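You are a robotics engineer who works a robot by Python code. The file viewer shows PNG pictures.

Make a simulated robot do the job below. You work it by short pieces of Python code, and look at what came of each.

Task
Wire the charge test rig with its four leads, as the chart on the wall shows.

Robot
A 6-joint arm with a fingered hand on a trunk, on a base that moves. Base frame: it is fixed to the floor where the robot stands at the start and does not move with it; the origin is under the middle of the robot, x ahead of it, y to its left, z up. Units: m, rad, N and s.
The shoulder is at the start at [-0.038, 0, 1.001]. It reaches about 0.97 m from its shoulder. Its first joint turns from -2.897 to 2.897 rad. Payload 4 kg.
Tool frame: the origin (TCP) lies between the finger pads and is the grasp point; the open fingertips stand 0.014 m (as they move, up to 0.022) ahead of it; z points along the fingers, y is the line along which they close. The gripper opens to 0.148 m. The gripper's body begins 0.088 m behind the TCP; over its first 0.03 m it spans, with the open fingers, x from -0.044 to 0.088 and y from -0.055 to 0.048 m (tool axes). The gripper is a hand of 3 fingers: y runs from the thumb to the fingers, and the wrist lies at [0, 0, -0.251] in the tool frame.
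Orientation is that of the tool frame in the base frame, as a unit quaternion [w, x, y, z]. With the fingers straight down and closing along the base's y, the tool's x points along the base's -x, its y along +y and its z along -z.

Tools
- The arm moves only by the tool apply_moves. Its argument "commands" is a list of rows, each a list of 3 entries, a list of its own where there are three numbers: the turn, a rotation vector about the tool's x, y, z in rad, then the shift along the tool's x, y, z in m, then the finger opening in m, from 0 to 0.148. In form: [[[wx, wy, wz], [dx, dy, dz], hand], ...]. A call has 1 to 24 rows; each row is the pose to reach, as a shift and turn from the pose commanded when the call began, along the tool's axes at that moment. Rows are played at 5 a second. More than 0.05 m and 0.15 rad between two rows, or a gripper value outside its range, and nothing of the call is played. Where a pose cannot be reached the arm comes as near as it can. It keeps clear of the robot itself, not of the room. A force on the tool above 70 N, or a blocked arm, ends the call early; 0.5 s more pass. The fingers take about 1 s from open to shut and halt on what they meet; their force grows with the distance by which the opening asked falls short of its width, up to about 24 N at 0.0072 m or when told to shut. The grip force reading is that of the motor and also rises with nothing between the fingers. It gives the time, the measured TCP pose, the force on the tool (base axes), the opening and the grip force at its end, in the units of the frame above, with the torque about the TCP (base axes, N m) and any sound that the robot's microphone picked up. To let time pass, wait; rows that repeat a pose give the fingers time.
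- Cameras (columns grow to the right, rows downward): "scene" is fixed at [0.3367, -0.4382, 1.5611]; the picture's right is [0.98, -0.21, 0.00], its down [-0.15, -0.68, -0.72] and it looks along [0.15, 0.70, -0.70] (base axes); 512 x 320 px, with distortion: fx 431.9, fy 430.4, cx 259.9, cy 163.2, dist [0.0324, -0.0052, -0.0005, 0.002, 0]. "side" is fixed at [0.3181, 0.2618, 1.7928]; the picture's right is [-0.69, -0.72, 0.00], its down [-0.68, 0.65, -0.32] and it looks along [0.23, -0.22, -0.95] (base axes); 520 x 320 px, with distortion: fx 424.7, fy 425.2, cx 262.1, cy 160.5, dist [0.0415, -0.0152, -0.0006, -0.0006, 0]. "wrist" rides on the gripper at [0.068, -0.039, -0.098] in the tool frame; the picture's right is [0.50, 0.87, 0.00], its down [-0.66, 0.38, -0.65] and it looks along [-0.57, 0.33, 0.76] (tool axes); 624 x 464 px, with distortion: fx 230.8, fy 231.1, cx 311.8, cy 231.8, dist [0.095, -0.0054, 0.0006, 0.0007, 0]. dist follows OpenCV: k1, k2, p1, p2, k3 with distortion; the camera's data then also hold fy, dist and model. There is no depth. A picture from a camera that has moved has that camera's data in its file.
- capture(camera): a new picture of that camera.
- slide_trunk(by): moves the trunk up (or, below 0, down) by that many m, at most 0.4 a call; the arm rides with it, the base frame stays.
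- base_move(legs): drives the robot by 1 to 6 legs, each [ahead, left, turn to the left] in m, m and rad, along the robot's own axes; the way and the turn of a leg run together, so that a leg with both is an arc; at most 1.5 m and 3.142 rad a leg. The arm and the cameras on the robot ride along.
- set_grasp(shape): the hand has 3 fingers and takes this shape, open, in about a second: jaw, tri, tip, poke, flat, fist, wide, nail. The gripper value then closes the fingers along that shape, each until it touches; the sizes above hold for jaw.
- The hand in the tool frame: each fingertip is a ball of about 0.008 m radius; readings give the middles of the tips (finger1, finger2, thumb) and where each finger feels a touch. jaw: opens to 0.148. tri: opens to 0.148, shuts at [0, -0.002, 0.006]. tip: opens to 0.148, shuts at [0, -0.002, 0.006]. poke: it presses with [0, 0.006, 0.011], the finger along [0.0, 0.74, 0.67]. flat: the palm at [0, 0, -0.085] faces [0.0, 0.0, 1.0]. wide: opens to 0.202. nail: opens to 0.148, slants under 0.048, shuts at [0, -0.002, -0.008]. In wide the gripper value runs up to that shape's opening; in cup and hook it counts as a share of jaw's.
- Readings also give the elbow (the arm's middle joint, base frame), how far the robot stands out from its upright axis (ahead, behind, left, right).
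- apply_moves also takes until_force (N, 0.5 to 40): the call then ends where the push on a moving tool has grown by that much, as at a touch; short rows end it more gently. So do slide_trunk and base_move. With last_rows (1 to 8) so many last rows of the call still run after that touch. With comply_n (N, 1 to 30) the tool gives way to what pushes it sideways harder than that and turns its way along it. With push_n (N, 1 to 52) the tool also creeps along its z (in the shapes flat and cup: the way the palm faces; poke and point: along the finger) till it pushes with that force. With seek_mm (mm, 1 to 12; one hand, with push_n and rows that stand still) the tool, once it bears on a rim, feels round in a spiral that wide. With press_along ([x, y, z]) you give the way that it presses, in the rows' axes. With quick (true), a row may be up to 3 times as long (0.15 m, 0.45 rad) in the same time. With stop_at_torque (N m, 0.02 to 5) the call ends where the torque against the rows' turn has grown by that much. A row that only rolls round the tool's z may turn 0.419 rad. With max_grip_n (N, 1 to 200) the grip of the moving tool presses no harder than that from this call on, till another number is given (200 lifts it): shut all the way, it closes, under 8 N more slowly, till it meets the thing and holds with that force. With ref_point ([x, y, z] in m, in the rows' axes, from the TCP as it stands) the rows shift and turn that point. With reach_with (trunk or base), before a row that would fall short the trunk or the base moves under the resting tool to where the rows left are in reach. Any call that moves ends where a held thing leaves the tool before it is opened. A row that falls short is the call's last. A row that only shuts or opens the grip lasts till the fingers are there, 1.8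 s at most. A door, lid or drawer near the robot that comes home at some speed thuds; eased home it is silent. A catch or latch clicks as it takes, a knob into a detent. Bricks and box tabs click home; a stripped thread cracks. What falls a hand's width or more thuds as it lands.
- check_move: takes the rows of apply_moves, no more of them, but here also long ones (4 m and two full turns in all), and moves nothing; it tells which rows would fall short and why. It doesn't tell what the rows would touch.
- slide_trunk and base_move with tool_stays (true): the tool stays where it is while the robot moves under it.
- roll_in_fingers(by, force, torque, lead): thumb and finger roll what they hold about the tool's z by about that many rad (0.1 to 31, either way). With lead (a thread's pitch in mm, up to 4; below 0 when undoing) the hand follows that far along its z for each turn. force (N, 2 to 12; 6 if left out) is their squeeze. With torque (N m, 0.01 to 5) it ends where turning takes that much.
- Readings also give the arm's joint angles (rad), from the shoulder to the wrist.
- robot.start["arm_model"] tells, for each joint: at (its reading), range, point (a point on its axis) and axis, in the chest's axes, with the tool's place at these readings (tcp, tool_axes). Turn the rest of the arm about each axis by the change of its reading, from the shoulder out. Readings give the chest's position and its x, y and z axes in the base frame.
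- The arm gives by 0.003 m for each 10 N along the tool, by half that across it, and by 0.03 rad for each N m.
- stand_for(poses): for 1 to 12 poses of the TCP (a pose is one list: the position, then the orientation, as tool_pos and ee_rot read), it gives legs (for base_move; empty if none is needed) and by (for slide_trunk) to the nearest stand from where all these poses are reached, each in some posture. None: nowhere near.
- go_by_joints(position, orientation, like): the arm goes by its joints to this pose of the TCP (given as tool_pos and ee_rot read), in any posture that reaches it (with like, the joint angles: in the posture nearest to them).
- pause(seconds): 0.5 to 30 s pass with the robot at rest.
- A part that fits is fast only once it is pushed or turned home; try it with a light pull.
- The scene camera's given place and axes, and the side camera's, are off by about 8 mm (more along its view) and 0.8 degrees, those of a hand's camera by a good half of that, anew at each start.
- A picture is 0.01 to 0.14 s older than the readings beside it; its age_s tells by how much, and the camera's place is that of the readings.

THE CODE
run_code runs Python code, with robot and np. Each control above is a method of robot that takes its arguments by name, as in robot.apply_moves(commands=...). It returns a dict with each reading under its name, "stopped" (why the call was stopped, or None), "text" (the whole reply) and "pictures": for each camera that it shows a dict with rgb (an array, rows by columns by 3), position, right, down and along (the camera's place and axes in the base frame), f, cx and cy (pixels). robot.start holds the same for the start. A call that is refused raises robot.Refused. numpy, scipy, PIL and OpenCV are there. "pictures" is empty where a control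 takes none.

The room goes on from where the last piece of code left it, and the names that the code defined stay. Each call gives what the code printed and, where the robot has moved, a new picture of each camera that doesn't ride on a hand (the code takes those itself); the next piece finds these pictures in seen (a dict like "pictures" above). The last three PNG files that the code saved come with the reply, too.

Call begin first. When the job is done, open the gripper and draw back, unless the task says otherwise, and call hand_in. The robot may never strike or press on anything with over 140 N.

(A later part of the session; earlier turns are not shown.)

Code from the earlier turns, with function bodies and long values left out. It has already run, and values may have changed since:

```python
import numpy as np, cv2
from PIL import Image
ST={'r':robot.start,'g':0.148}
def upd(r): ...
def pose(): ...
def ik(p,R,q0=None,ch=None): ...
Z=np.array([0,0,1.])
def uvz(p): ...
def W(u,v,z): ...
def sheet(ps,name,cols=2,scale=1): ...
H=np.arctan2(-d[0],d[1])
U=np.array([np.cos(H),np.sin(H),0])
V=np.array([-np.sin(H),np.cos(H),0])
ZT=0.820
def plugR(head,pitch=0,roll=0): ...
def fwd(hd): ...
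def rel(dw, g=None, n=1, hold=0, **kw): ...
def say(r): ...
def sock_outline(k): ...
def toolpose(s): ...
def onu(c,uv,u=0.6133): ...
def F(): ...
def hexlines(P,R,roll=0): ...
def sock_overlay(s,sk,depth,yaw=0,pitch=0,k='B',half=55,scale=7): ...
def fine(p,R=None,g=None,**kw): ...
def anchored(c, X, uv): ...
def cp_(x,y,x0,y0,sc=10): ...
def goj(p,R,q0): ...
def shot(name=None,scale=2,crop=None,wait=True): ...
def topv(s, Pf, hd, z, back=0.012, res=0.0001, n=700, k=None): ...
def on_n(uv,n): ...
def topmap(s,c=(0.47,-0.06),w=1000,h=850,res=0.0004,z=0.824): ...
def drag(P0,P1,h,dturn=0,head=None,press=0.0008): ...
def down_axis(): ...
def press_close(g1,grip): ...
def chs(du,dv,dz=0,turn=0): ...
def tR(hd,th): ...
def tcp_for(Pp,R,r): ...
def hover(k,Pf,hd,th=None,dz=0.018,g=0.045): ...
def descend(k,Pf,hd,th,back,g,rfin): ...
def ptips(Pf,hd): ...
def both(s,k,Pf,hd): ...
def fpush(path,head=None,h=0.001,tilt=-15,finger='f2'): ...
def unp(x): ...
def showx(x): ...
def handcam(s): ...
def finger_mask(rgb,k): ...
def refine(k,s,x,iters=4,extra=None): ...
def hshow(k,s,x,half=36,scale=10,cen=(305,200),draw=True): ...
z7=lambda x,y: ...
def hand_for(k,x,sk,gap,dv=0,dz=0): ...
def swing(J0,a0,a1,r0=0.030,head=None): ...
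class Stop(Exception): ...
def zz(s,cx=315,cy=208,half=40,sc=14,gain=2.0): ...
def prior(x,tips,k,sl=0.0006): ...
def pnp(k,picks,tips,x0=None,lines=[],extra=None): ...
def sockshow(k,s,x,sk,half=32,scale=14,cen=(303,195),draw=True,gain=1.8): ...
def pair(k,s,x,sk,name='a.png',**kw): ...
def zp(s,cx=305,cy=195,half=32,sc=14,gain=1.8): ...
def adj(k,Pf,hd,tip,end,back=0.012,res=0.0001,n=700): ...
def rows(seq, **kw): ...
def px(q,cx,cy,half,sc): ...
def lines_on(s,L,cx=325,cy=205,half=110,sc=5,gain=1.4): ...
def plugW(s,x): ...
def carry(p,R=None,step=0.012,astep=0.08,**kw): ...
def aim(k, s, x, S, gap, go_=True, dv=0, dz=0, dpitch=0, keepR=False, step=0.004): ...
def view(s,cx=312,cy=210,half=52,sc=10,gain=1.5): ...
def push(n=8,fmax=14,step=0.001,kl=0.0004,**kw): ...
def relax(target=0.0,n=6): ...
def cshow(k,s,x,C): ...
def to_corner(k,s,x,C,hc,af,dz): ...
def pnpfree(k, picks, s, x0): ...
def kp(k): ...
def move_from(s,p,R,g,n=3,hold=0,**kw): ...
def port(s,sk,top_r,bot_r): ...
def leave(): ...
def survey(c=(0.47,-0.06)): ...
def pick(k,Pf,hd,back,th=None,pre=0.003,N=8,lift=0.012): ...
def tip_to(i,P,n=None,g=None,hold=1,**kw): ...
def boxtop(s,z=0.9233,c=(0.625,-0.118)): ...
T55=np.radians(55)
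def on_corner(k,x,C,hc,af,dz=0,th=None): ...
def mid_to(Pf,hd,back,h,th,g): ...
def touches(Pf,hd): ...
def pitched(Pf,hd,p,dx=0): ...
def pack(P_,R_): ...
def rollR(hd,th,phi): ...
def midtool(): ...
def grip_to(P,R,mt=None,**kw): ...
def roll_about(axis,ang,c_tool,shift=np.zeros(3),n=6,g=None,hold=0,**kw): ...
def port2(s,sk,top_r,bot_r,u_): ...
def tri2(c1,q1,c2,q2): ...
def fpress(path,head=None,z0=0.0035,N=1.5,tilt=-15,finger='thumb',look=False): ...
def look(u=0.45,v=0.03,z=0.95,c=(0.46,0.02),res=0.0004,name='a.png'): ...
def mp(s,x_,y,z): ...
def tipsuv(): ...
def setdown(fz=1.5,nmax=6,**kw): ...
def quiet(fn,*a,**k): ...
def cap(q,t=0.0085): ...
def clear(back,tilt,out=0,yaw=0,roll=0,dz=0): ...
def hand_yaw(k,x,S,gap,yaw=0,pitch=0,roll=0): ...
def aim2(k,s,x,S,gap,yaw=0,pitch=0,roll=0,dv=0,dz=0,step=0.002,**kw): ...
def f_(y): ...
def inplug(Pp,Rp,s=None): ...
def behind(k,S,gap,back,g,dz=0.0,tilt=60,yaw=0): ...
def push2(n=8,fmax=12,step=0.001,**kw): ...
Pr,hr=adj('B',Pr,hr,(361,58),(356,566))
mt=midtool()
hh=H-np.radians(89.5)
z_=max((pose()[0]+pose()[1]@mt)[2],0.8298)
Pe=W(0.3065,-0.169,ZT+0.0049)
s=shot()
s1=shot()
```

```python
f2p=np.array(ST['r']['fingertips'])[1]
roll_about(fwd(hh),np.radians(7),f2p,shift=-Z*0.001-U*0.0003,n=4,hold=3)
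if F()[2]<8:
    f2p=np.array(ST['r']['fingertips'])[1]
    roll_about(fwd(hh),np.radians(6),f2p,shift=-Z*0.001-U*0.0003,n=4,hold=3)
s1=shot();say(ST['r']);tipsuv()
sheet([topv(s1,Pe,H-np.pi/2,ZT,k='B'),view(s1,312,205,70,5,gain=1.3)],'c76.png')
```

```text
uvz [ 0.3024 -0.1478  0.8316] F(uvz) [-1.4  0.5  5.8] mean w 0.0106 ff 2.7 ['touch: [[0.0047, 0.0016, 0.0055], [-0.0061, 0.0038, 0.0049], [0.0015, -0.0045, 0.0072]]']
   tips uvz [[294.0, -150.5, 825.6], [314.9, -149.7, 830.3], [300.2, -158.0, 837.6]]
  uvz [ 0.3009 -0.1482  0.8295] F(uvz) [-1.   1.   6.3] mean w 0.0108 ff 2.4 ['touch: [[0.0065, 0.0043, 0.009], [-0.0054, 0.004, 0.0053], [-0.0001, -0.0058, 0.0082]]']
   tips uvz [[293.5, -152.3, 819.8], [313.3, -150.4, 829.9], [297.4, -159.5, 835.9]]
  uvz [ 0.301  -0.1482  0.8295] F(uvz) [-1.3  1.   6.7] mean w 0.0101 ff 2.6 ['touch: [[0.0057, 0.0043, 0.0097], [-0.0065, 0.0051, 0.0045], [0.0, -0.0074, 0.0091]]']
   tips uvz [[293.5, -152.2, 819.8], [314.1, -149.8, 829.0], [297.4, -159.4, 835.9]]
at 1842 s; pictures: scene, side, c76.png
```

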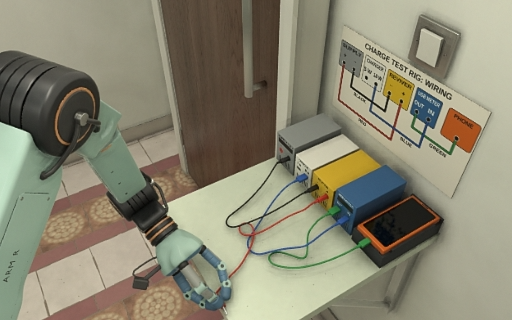

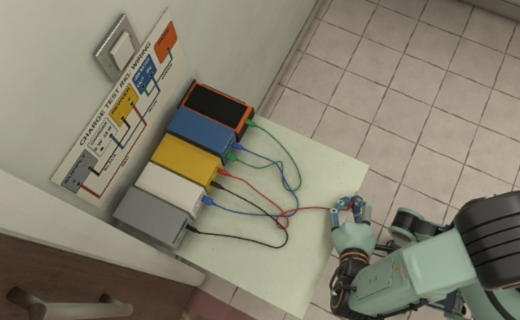

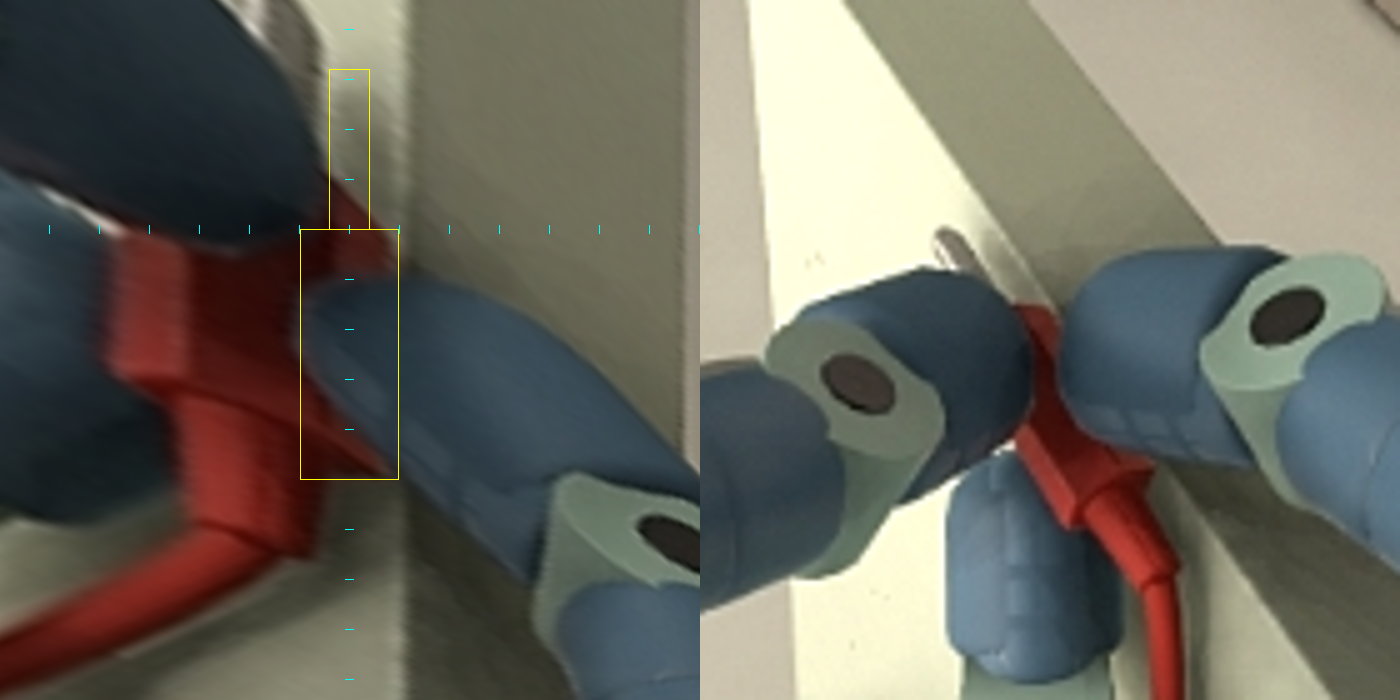

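```python
rel(Z*0.001-U*0.0003,hold=4,max_grip_n=9)
rel(Z*0.006-U*0.0005,n=3,hold=2)
s1=shot();tipsuv()
rel(Z*0.010,n=4,hold=1)
rel(U*0.025,n=5,hold=1)
mt=midtool()
grip_to(W(0.338,-0.145,0.844),tR(hh,np.radians(58)),mt,step=0.004,astep=0.06)
upd(robot.pause(seconds=1.0))
s=shot();say(ST['r'])
Image.fromarray(view(s,312,210,52,10,gain=1.2)).save('c77.png')
```

```text
uvz [ 0.3018 -0.1485  0.8311] F(uvz) [-0.1  0.3  3.9] mean w 0.0116 ff 9.0 ['touch: [[0.0048, 0.0021, 0.0043], [-0.0057, 0.0045, 0.0052], [0.0005, -0.0059, 0.0077]]']
  uvz [ 0.3008 -0.1492  0.836 ] F(uvz) [ 0.5 -0.2 -0.3] mean w 0.0115 ff 6.1 ['touch: [[0.0048, 0.0008, 0.0048], [-0.0058, 0.0039, 0.0039], [0.0, -0.0045, 0.0067]]']
   tips uvz [[293.1, -151.1, 828.5], [314.0, -149.4, 835.8], [298.7, -159.4, 840.8]]
  uvz [ 0.3011 -0.149   0.8438] F(uvz) [0.2 0.2 0.6]  w 0.0106 ff 5.6 ['touch: [[0.0042, 0.0011, 0.0038], [-0.0064, 0.0034, 0.0037], [-0.0002, -0.0046, 0.0068]]']
  uvz [ 0.3265 -0.1503  0.8445] F(uvz) [0.1 0.5 0.1]  w 0.011 ff 5.9 ['touch: [[0.0048, 0.0012, 0.0037], [-0.0058, 0.0029, 0.0041], [0.0012, -0.0051, 0.007]]']
  uvz [ 0.3378 -0.1416  0.8477] F(uvz) [-0.1  0.2 -0. ] mean w 0.01 ff 7.0 ['touch: [[0.0047, 0.002, 0.0054], [-0.0047, 0.0042, 0.005], [-0.0006, -0.003, 0.0054]]']
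at 1851 s; pictures: scene, side, c77.png
```

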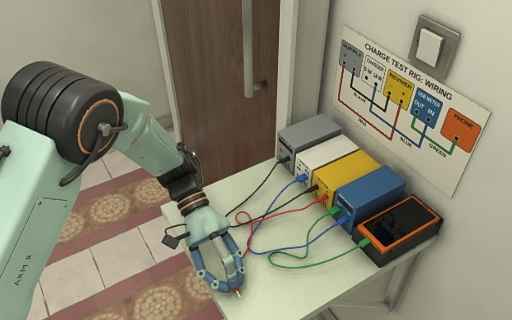

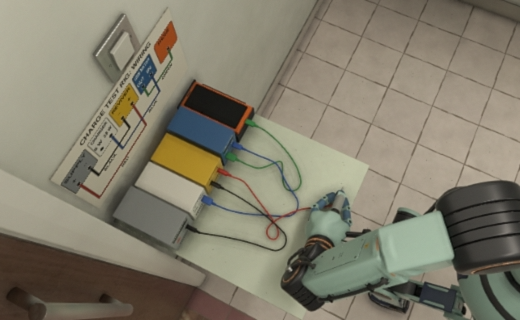

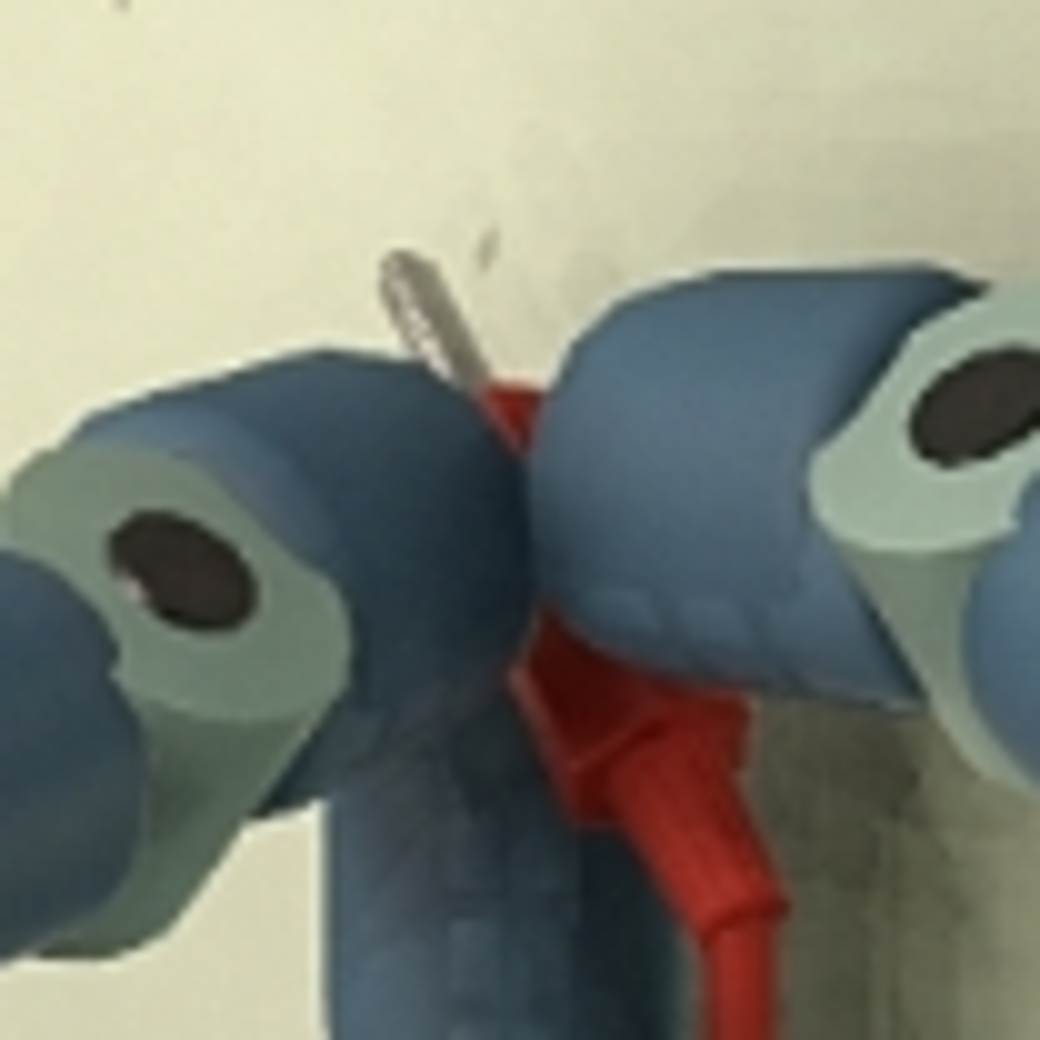

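```python
x=pnp('B',{'tip':view.f(398,259),'end':view.f(744,915)},s['tips'],lines=[('tip','base',view.f(455,362))])
pS,RS=hand_for('B',x,'S+',0.02);print(uvz(pS),np.degrees(np.arccos(-RS[2,2])),ik(pS,RS))
grip_to(W(0.345,-0.10,0.87),tR(H-np.radians(75),np.radians(58)),mt,step=0.008,astep=0.06)
grip_to(W(0.37,-0.02,0.885),tR(H-np.radians(45),np.radians(60)),mt,step=0.008,astep=0.06)
s1=shot();say(ST['r'])
grip_to(W(0.43,0.06,0.885),tR(H-np.radians(15),np.radians(62)),mt,step=0.008,astep=0.06)
s2=shot();say(ST['r'])
sheet([s1['rgb'],s2['rgb']],'c78.png',scale=1.2)
```

```text
plug in hand: front face fwd/left/up mm [ 17.5   1.  -13.6] yaw,pitch,roll deg [  0.4 -19.8   0. ]
  res [ 0.3 -0.2  0.1 -0.  -0.2  0.   0.1 -0.9  0. ]
  sd [0.4 0.5 0.8 0.8 0.9 0.1]
[0.5562 0.1007 0.8719] 64.79518786211435 (array([-0.6336,  0.6356,  0.    ,  1.7978, -2.2044,  0.8087, -0.5659]), 2.6375373675080206e-13)
  uvz [ 0.3677 -0.0179  0.8883] F(uvz) [ 0.5  0.1 -0.1] mean w 0.0092 ff 6.9 ['touch: [[0.0046, 0.0023, 0.0052], [-0.0046, 0.0041, 0.0043], [0.0002, -0.0024, 0.0067]]']
  uvz [0.4259 0.06   0.8902] F(uvz) [0.  0.4 0.1] mean w 0.0091 ff 6.0 ['touch: [[0.0056, 0.0035, 0.0055], [-0.0049, 0.0042, 0.0055], [-0.0001, -0.0017, 0.0066]]']
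at 1859 s; pictures: scene, side, c78.png
```

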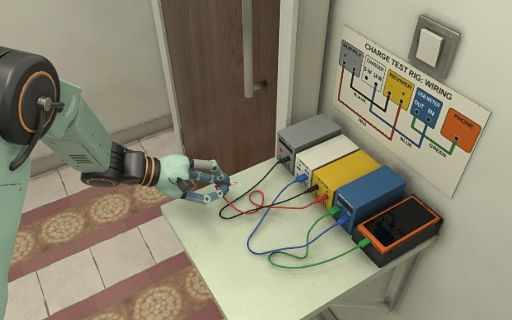

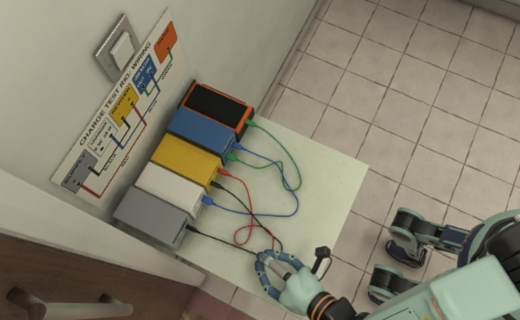

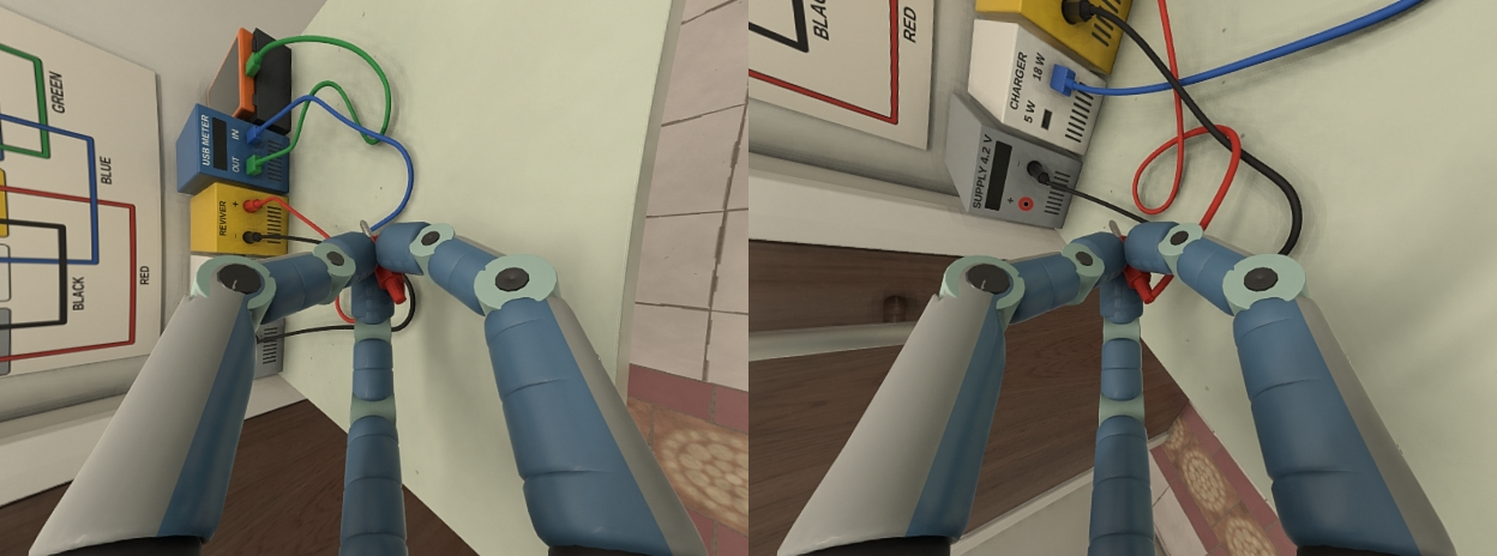

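```python
carry(pS-U*0.05+Z*0.012,RS,step=0.007,astep=0.06)
carry(pS,RS,step=0.005)
s=shot();say(ST['r'])
pair('B',s,x,'S+',name='c79.png',half=60,scale=6,cen=(305,200),gain=1.3)
```

```text
uvz [0.5551 0.1006 0.8717] F(uvz) [-0.  0.  0.] mean w 0.0072 ff 6.4 ['touch: [[0.0049, 0.0029, 0.0055], [-0.0049, 0.0031, 0.0048], [-0.0007, -0.0013, 0.0065]]']
  tip rel socket mm [-20.3  -0.1   0.5] yaw,-pitch,roll [-0.1  0.1  0. ]
  tip rel socket mm [-20.3  -0.1   0.5] yaw,-pitch,roll [-0.1  0.1  0. ]
at 1865 s; pictures: scene, side, c79.png
```

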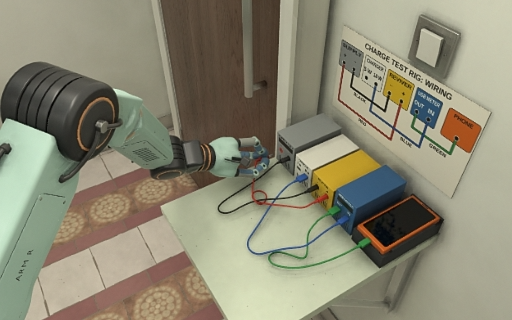

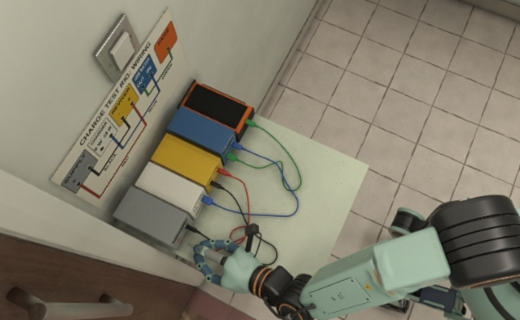

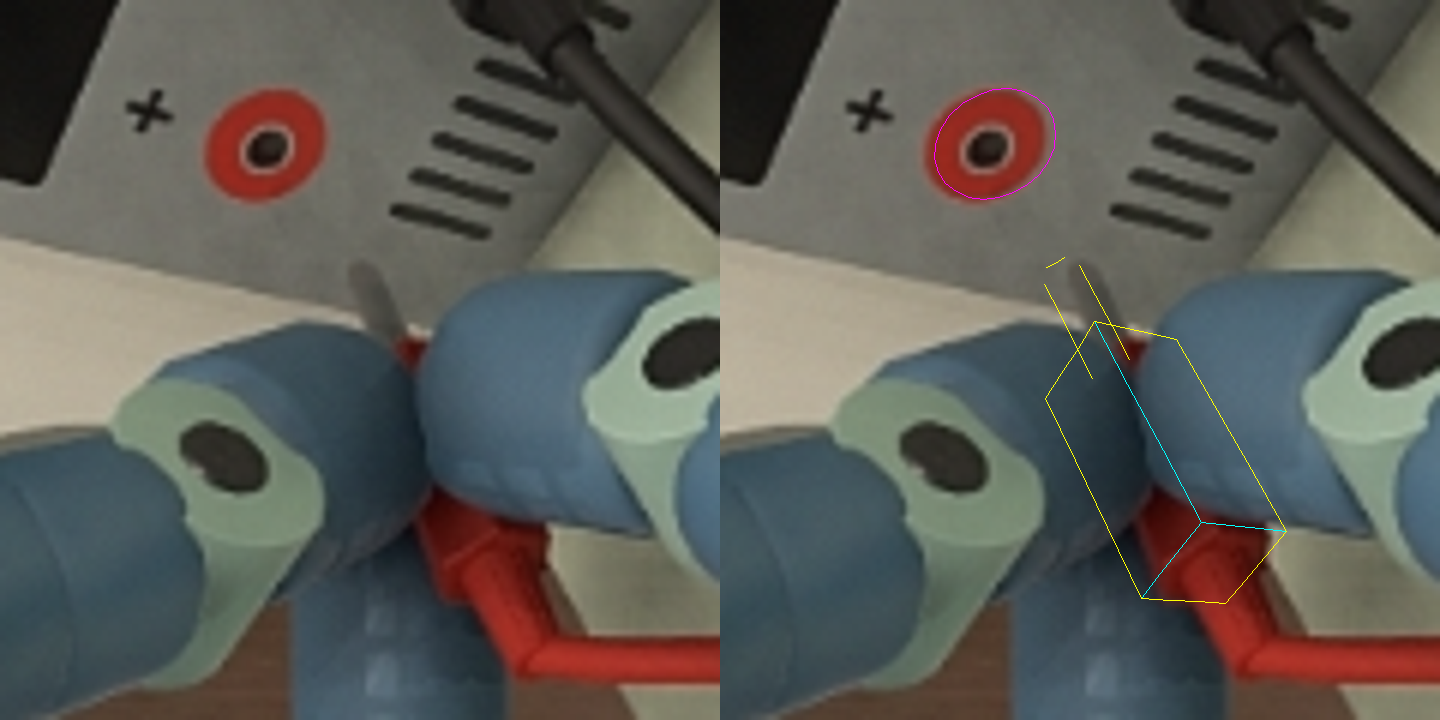

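```python
c=toolpose(s)[0];S=onu(c,sockshow.f(267,149),0.6133);print(uvz(S))
x=pnp('B',{'tip':sockshow.f(359,265),'end':sockshow.f(537,658)},s['tips'],x0=x)
aim2('B',s,x,S,0.003,step=0.003)
s=shot()
pair('B',s,x,'S+',name='c80.png',half=36,scale=10,cen=(305,195),gain=1.5)
```

```text
[0.6133 0.1023 0.8658]
  plug in hand: front face fwd/left/up mm [ 16.8   0.7 -15. ] yaw,pitch,roll deg [ -0.2 -23.4   0. ]
  res [-0. -0.  0.  0.  0. -0. -1.  0.]
  sd [0.4 0.5 0.9 0.8 0.8 0.1]
  shift mm [17.   0.9  0.5] tilt 68.4
  uvz [0.5721 0.1024 0.8719] F(uvz) [ 0.2  0.1 -0.4] mean w 0.0072 ff 6.4 ['touch: [[0.0048, 0.0033, 0.0049], [-0.005, 0.0041, 0.0048], [-0.0005, -0.0013, 0.0058]]']
  tip rel socket mm [-3.9  0.6 -0.2] yaw,-pitch,roll [ 0.1 -0.2  0. ]
  tip rel socket mm [-3.9  0.6 -0.2] yaw,-pitch,roll [ 0.1 -0.2  0. ]
at 1867 s; pictures: scene, side, c80.png
```

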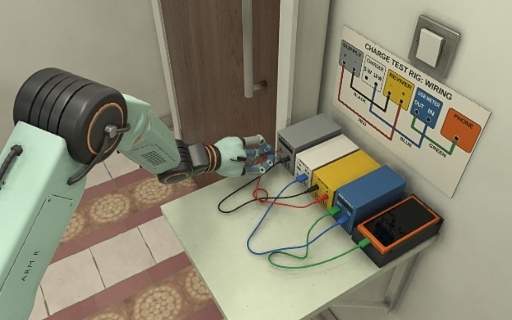

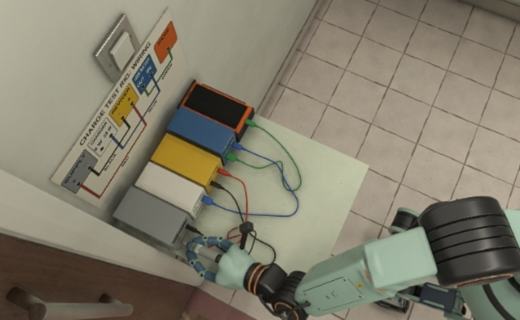

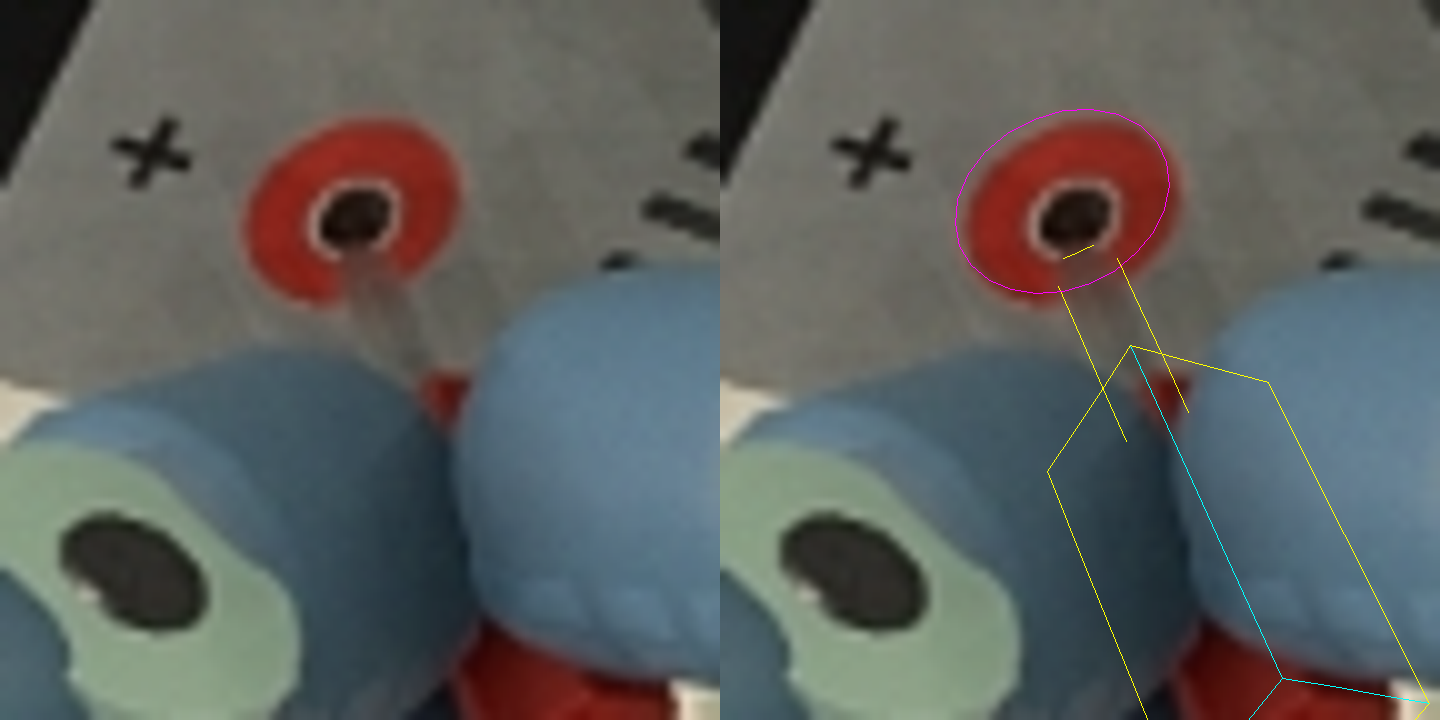

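```python
c=toolpose(s)[0];S=onu(c,sockshow.f(355,220),0.6133);print(uvz(S))
Pp,Rp=plugW(s,x);tip=Pp+Rp[:,0]*0.016;print('tip rel',uvz(tip-S)*1000)
e=uvz(S-tip)
rel(V*e[1]+Z*e[2]+U*0.002,n=2,hold=2)
for i in range(7):
    rel(U*0.001,hold=2)
    if F()[0]<-2.5: break
s=shot()
Image.fromarray(view(s,312,205,40,12,gain=1.6)).save('c81.png')
```

```text
[0.6133 0.1024 0.8637]
tip rel [-3.8753 -0.2144  1.1824]
  uvz [0.5753 0.1032 0.8701] F(uvz) [-0.2  0.4  0. ] mean w 0.0072 ff 5.9 ['touch: [[0.0046, 0.003, 0.0055], [-0.0049, 0.0045, 0.0055], [0.0001, -0.0011, 0.0063]]']
  uvz [0.5755 0.1033 0.87  ] F(uvz) [ 0.2  0.1 -0.1] mean w 0.0072 ff 6.6 ['touch: [[0.005, 0.0028, 0.0047], [-0.0051, 0.0046, 0.0046], [-0.0001, -0.0009, 0.0061]]']
  uvz [0.5779 0.1018 0.8707] F(uvz) [-0.2 -0.3 -0.3] mean w 0.0072 ff 6.5 ['touch: [[0.0055, 0.0029, 0.0051], [-0.0053, 0.004, 0.0049], [-0.0007, -0.0008, 0.0065]]']
  uvz [0.5783 0.1019 0.8702] F(uvz) [-0.6 -0.1 -0.3] mean w 0.0072 ff 6.3 ['touch: [[0.0055, 0.0031, 0.005], [-0.0049, 0.0043, 0.0046], [0.0003, -0.0008, 0.006]]']
  uvz [0.579  0.1034 0.8719] F(uvz) [-0.2 -0.  -0.3] mean w 0.0072 ff 6.3 ['touch: [[0.0046, 0.0028, 0.0052], [-0.0051, 0.0038, 0.0052], [0.0005, -0.0016, 0.0059]]']
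  uvz [0.5804 0.1026 0.8713] F(uvz) [ 0.3  0.  -0.1] mean w 0.0075 ff 6.5 ['touch: [[0.005, 0.0027, 0.0048], [-0.0043, 0.0044, 0.0055], [0.0008, -0.0012, 0.0059]]']
  uvz [0.5812 0.1035 0.8712] F(uvz) [-1.1  0.4  0.2] mean w 0.0075 ff 6.5 ['touch: [[0.0048, 0.0027, 0.0049], [-0.0048, 0.0037, 0.0046], [-0.0007, -0.001, 0.0061]]']
  uvz [0.5812 0.1035 0.8712] F(uvz) [-1.2 -0.2 -0.4] mean w 0.0075 ff 6.3 ['touch: [[0.0052, 0.0033, 0.0053], [-0.0049, 0.0038, 0.005], [-0.0003, -0.0009, 0.0064]]']
at 1873 s; pictures: scene, side, c81.png
```

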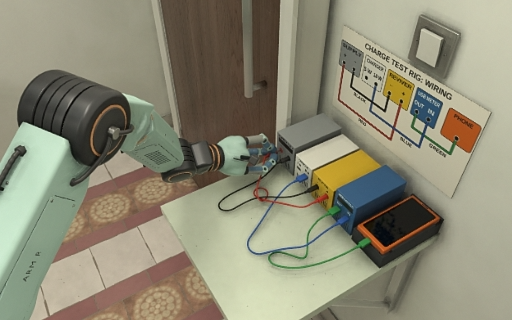

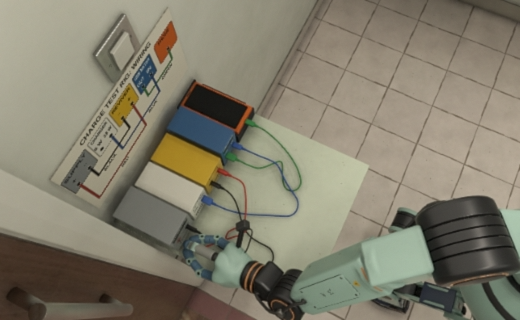

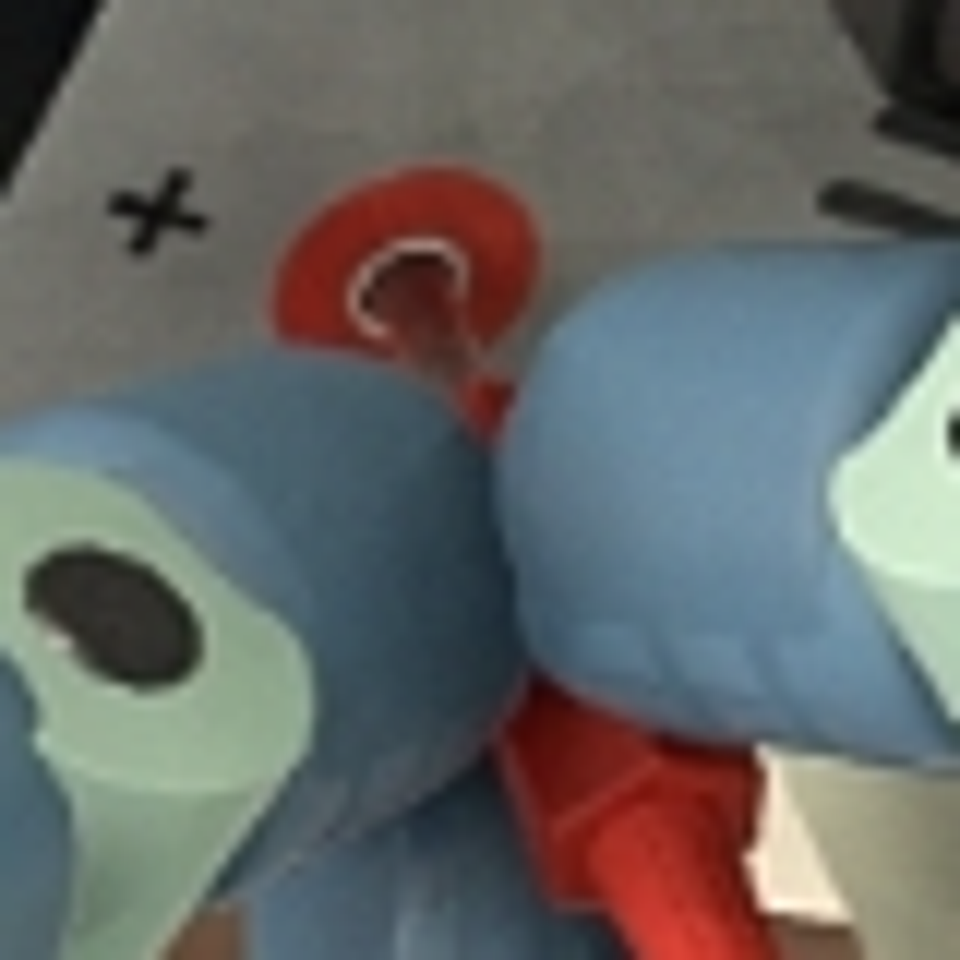

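```python
r=push(n=8,fmax=8,step=0.001,kl=0.0002,max_grip_n=12)
if 'heard' not in r['text']: r=push(n=12,fmax=15,step=0.001,kl=0,max_grip_n=15)
s=shot();tipsuv()
Image.fromarray(view(s,312,210,45,10,gain=1.8)).save('c82.png')
```

```text
uvz [0.5813 0.1032 0.871 ] F(uvz) [-1.6 -0.   0.2] mean w 0.007 ff 8.1 ['touch: [[0.005, 0.0026, 0.0055], [-0.0055, 0.0031, 0.0046], [0.0004, -0.0004, 0.0058]]']
  uvz [0.5818 0.1036 0.8713] F(uvz) [-2.5 -0.2  0.2] mean w 0.0056 ff 12.5 ['touch: [[0.005, 0.0033, 0.0052], [-0.0053, 0.0037, 0.0044], [-0.0011, -0.0001, 0.0057]]']
  uvz [0.5829 0.1048 0.8717] F(uvz) [-3.4 -0.4  0. ] mean w 0.0056 ff 12.2 ['touch: [[0.0056, 0.0025, 0.0052], [-0.005, 0.0037, 0.0055], [-0.0013, 0.0, 0.0059]]']
  uvz [0.5837 0.103  0.8716] F(uvz) [-4.2 -0.1  0.1] mean w 0.0054 ff 11.6 ['touch: [[0.0045, 0.0029, 0.0049], [-0.005, 0.0035, 0.0047], [-0.0005, -0.0002, 0.0057]]']
  uvz [0.5852 0.1023 0.8721] F(uvz) [-3.2  0.3  0.5] mean w 0.0054 ff 12.3 ['touch: [[0.005, 0.0033, 0.0053], [-0.0048, 0.0034, 0.0046], [-0.0013, 0.0002, 0.0061]]']
  uvz [0.586  0.1028 0.8714] F(uvz) [-3.  -0.1  0.7] mean w 0.0054 ff 12.1 ['touch: [[0.0048, 0.0029, 0.0047], [-0.0048, 0.0034, 0.0045], [-0.0008, -0.0002, 0.0056]]']
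  uvz [0.5882 0.1021 0.8724] F(uvz) [-4.2  0.3  0.1] mean w 0.0054 ff 12.8 ['touch: [[0.0052, 0.0026, 0.0052], [-0.0056, 0.0045, 0.0055], [-0.0008, 0.0001, 0.0062]]']
  uvz [0.5886 0.1018 0.8727] F(uvz) [-4.5  0.5  0.5] mean w 0.0054 ff 12.5 ['touch: [[0.0046, 0.0032, 0.0053], [-0.0052, 0.0045, 0.0049], [-0.0007, -0.0006, 0.0057]]']
  uvz [0.5876 0.1025 0.8729] F(uvz) [-5.2 -0.   0.8] mean w 0.005 ff 14.8 ['touch: [[0.0057, 0.003, 0.0049], [-0.005, 0.004, 0.0047], [-0.0003, -0.0002, 0.0047]]']
  uvz [0.59   0.1027 0.873 ] F(uvz) [-6.2 -0.3  1.8] mean w 0.0045 ff 15.3 ['touch: [[0.0057, 0.0025, 0.0104], [-0.004, 0.0044, 0.0053], [0.002, 0.0011, 0.0048]]']
  uvz [0.5902 0.1027 0.8732] F(uvz) [-6.9 -0.9  1.8] mean w 0.0045 ff 14.7 ['touch: [[0.0048, 0.0038, 0.0104], [-0.0044, 0.0047, 0.008], [0.001, 0.0007, 0.005]]']
  uvz [0.5904 0.1028 0.8733] F(uvz) [-8.3 -0.3  1.5] mean w 0.0043 ff 15.5 ['touch: [[0.0056, 0.0027, 0.0114], [-0.0046, 0.0045, 0.0087], [0.0019, 0.0009, 0.0054]]']
  uvz [0.5907 0.1017 0.8744] F(uvz) [-7.6 -2.   3. ] mean w 0.0039 ff 13.9 ['touch: [[0.0052, 0.0035, 0.0108], [-0.0046, 0.0028, 0.0092], [0.0, 0.0009, 0.004]]']
  uvz [0.5907 0.1016 0.8743] F(uvz) [-8.7 -1.   3.2] mean w 0.0036 ff 15.1 ['touch: [[0.005, 0.0046, 0.0111], [-0.0043, 0.0013, 0.0086], [-0.0008, 0.0004, 0.0043]]']
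  uvz [0.5922 0.1019 0.8741] F(uvz) [-10.2  -1.    3.5] mean w 0.0037 ff 15.2 ['touch: [[0.0054, 0.0039, 0.0102], [-0.0044, 0.002, 0.0099], -]']
  uvz [0.594  0.1016 0.8732] F(uvz) [-10.7  -2.1   4. ] mean w 0.0038 ff 15.2 ['touch: [[0.0047, 0.0036, 0.0113], [-0.0048, 0.0006, 0.0096], -]']
  uvz [0.5939 0.1019 0.8758] F(uvz) [-10.4  -1.1   3.4] mean w 0.0038 ff 15.0 ['touch: [[0.0049, 0.0035, 0.0125], [-0.005, 0.0014, 0.0088], -]']
  uvz [0.594  0.1018 0.8759] F(uvz) [-11.5  -0.7   3.5] mean w 0.0038 ff 14.4 ['touch: [[0.0052, 0.004, 0.0123], [-0.0054, 0.0009, 0.0104], -]']
  uvz [0.5945 0.1023 0.8748] F(uvz) [-13.6  -1.9   3.5] mean w 0.0038 ff 15.0 ['touch: [[0.0045, 0.0044, 0.0114], [-0.0054, 0.0016, 0.0098], -]']
  uvz [0.595  0.1024 0.875 ] F(uvz) [-14.7  -1.5   3.5] mean w 0.0038 ff 14.8 ['touch: [[0.0057, 0.0044, 0.0119], [-0.0048, 0.0016, 0.0103], -]']
   tips uvz [[598.4, 92.9, 871.4], [599.5, 111.3, 874.0], [597.5, 102.2, 876.0]]
at 1892 s; pictures: scene, side, c82.png
```

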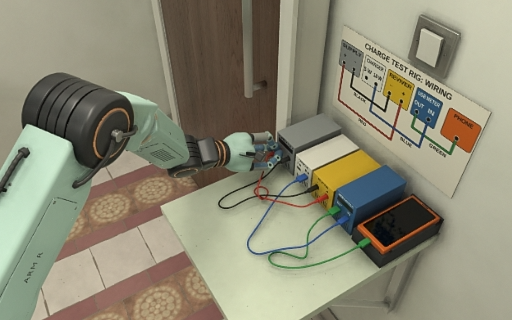

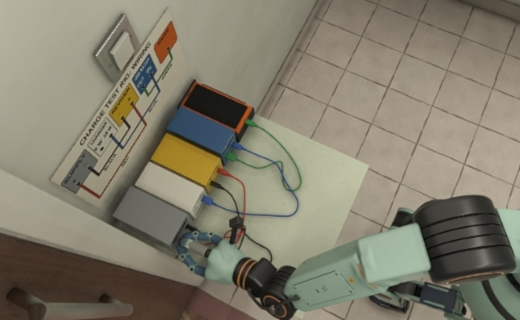

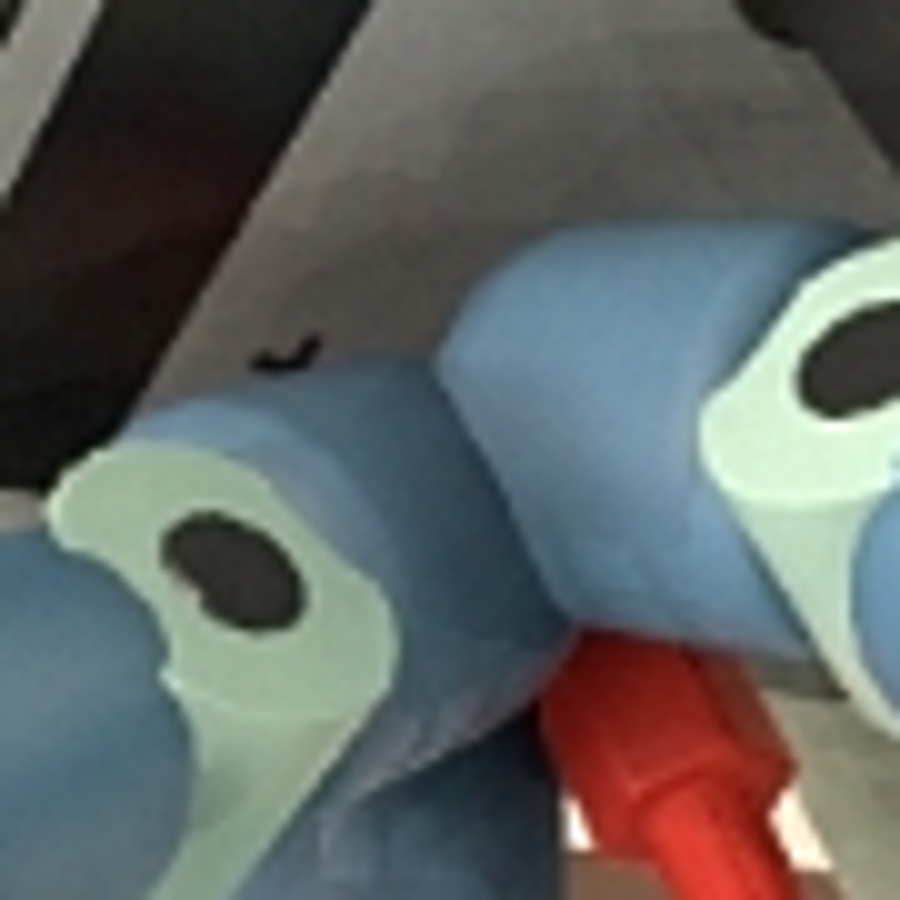

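```python
quiet(relax,0,8)
rows([(-U*0.0005,0.012),(-U*0.001,0.018),(-U*0.002,0.020),(-U*0.002,0.020),(-U*0.002,0.020)])
s=shot();say(ST['r']);tipsuv()
c,pt,Rt=toolpose(s)
S_p=W(0.6133,0.1024,0.8645)
xR=pack(Rt.T@(S_p-U*0.004-pt),Rt.T@plugR(H))
pair('B',s,xR,'S+',name='c83.png',half=45,scale=8,cen=(315,210),gain=1.5)
```

```text
uvz [0.5949 0.1022 0.8749] F(uvz) [-10.4   0.3   3.2] mean w 0.0038 ff 15.3   
  uvz [0.5948 0.1021 0.875 ] F(uvz) [-5.7  1.5  1.8] mean w 0.0037 ff 15.4   
  uvz [0.5946 0.1024 0.8749] F(uvz) [-2.1 -0.7  1.9] mean w 0.0036 ff 15.2   
  uvz [0.5945 0.1025 0.875 ] F(uvz) [ 2.2 -1.3  1.2] mean w 0.0032 ff 14.3   
  uvz [0.5946 0.1024 0.875 ] F(uvz) [ 0.6 -0.9  0.7] mean w 0.0032 ff 14.8   
  uvz [0.5926 0.1047 0.8749] F(uvz) [-1.1  3.1  1.4] mean w 0.0216 ff 0.1 ['touch: [-, -, [0.0031, -0.02, 0.0151]]']
   tips [[15.3, 11.8, 6.5], [-16.9, 8.6, 6.0], [0.4, -19.0, 6.4]]
  uvz [0.5922 0.1048 0.8751] F(uvz) [-1.7  3.   1.1] mean w 0.0196 ff 0.1 ['touch: [-, -, [0.0025, -0.02, 0.015]]']
   tips uvz [[593.6, 88.7, 862.6], [594.6, 121.7, 864.9], [604.3, 105.1, 889.4]]
  tip rel socket mm [12.   0.8 -0.5] yaw,-pitch,roll [-0.  0. -0.]
  tip rel socket mm [12.   0.8 -0.5] yaw,-pitch,roll [-0.  0. -0.]
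at 1899 s; pictures: scene, side, c83.png
```

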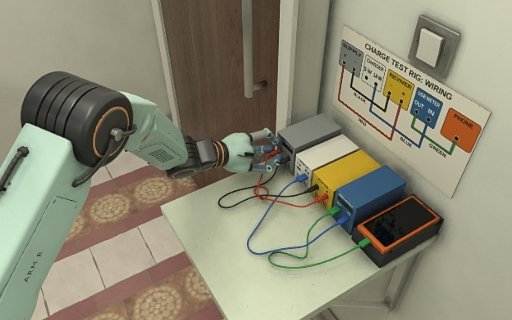

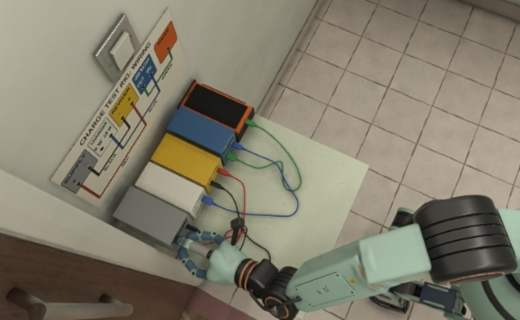

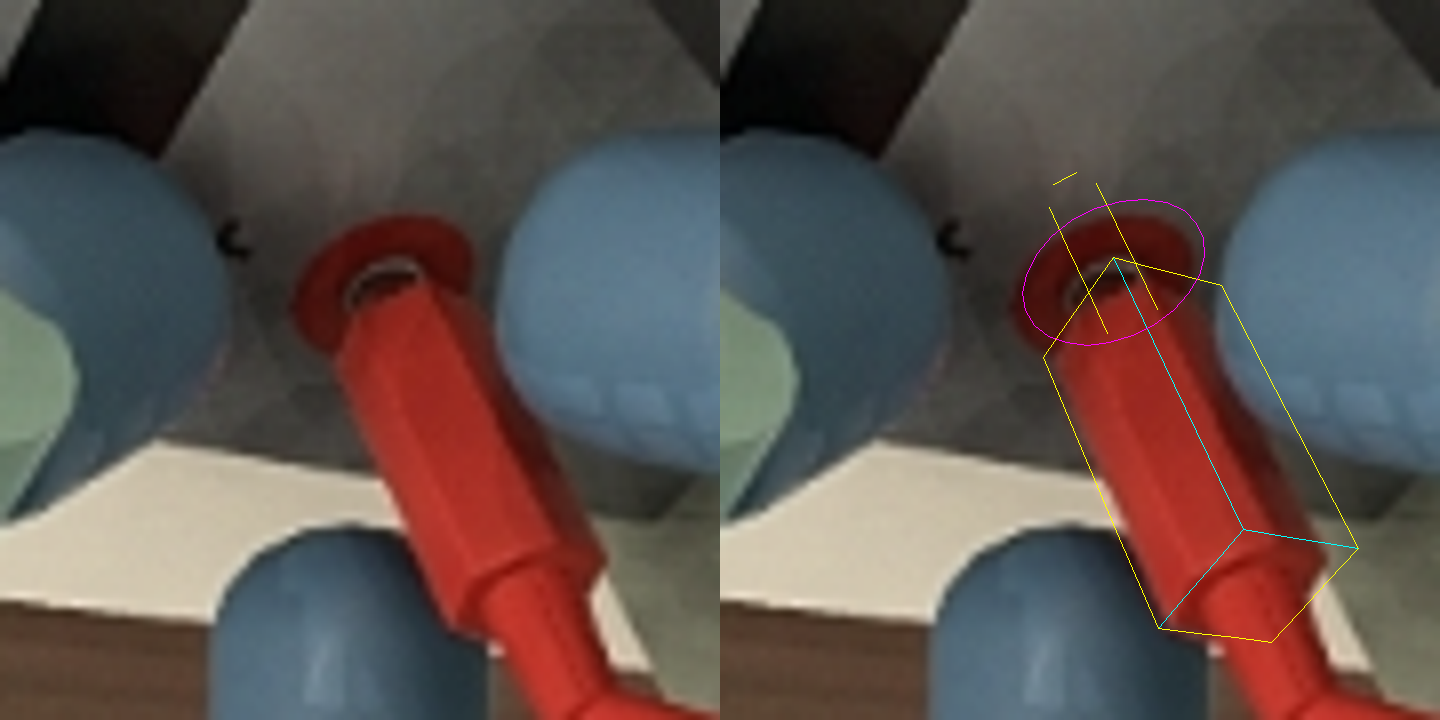

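```python
rel(-U*0.005+Z*0.001,n=3,hold=2)
rel(-U*0.007,n=4,hold=2)
rel(-U*0.007,n=4,hold=2)
s=shot();tipsuv()
c,pt,Rt=toolpose(s)
xR=pack(Rt.T@(S_p-U*0.0035-pt),Rt.T@plugR(H))
pair('B',s,xR,'S+',name='c84.png',half=60,scale=6,cen=(315,195),gain=1.5)
```

```text
uvz [0.589  0.1026 0.8765] F(uvz) [1.2 2.1 0.2] mean w 0.0195 ff 0.0 []
  uvz [0.5807 0.1032 0.8764] F(uvz) [-0.1 -0.1  0.1] mean w 0.0195 ff 0.1 []
  uvz [0.5748 0.103  0.8768] F(uvz) [-0.1 -0.1 -0.2] mean w 0.0193 ff 0.0 []
   tips uvz [[577.5, 87.2, 867.6], [577.1, 119.9, 866.5], [587.0, 103.2, 891.2]]
  tip rel socket mm [12.5  0.8 -0.5] yaw,-pitch,roll [0. 0. 0.]
  tip rel socket mm [12.5  0.8 -0.5] yaw,-pitch,roll [0. 0. 0.]
at 1904 s; pictures: scene, side, c84.png
```

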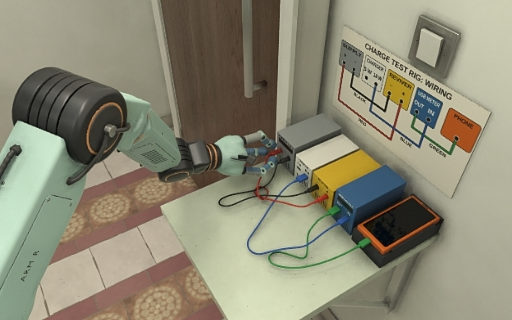

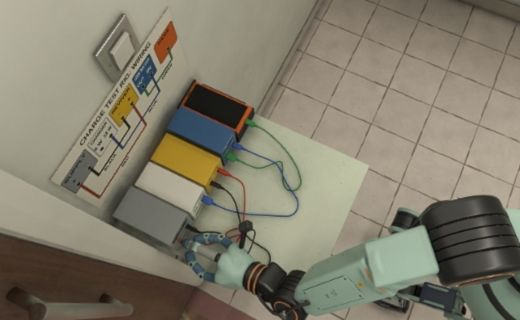

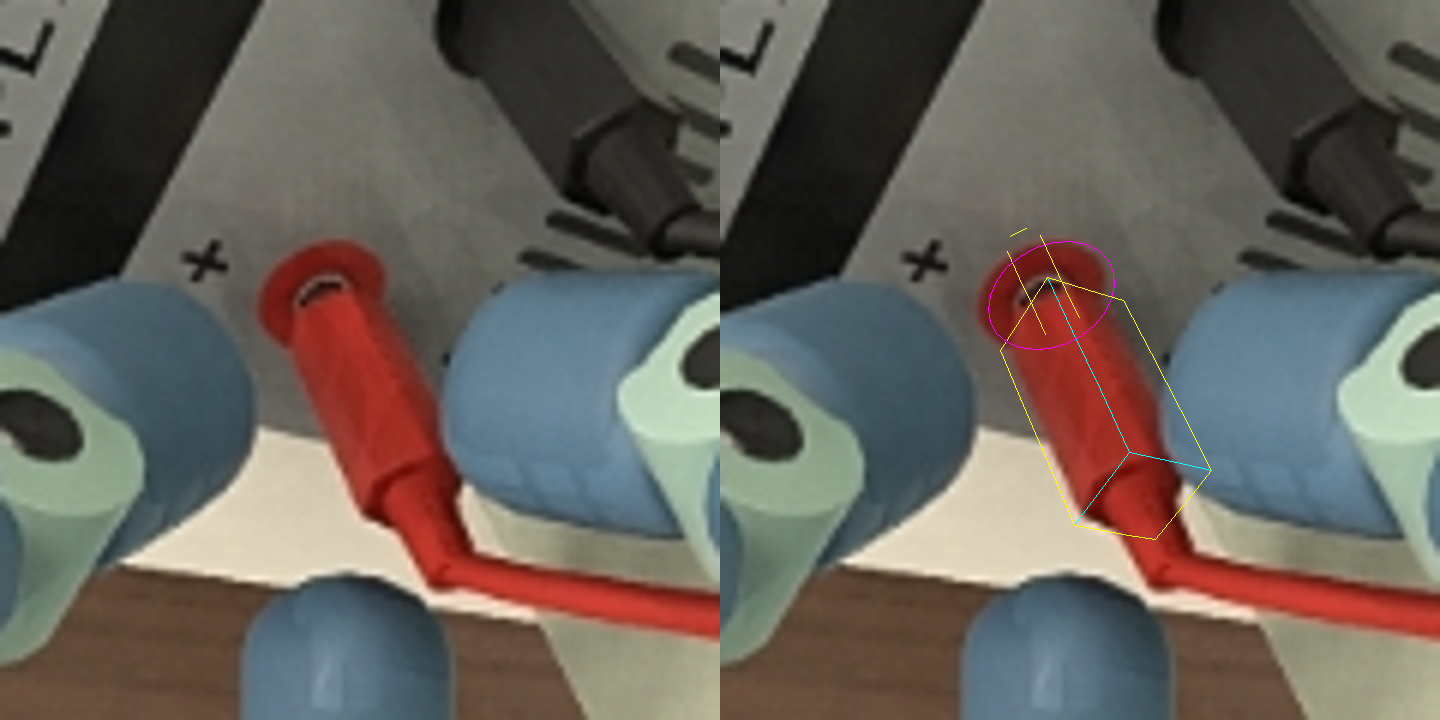

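```python
rows([(-Z*0.001-V*0.0005,0.018),(-Z*0.0025-V*0.0005,0.013),(-Z*0.004-V*0.0005,0.008),(-Z*0.0045-V*0.0005,0.001),(-Z*0.0045-V*0.0005,0.001),(-Z*0.0045-V*0.0005,0.001)],max_grip_n=6)
s=shot();say(ST['r']);tipsuv()
Image.fromarray(view(s,312,200,52,8,gain=1.6)).save('c85.png')
```

```text
uvz [0.5729 0.1019 0.8718] F(uvz) [-3.8  1.  -0.2] mean w 0.0 ff 5.9 ['touch: [-, [-0.0041, -0.0007, 0.0111], -]']
   tips [[6.9, 2.8, 6.9], [-5.9, 3.1, 6.9], [-0.1, -8.0, 6.3]]
  uvz [0.5729 0.1018 0.8718] F(uvz) [-4.   1.   0.3] mean w 0.0 ff 5.7 ['touch: [[0.0043, 0.0013, 0.0109], [-0.004, -0.0004, 0.011], -]']
   tips uvz [[578.3, 95.0, 866.7], [578.1, 107.8, 866.4], [581.6, 101.8, 877.0]]
at 1906 s; pictures: scene, side, c85.png
```

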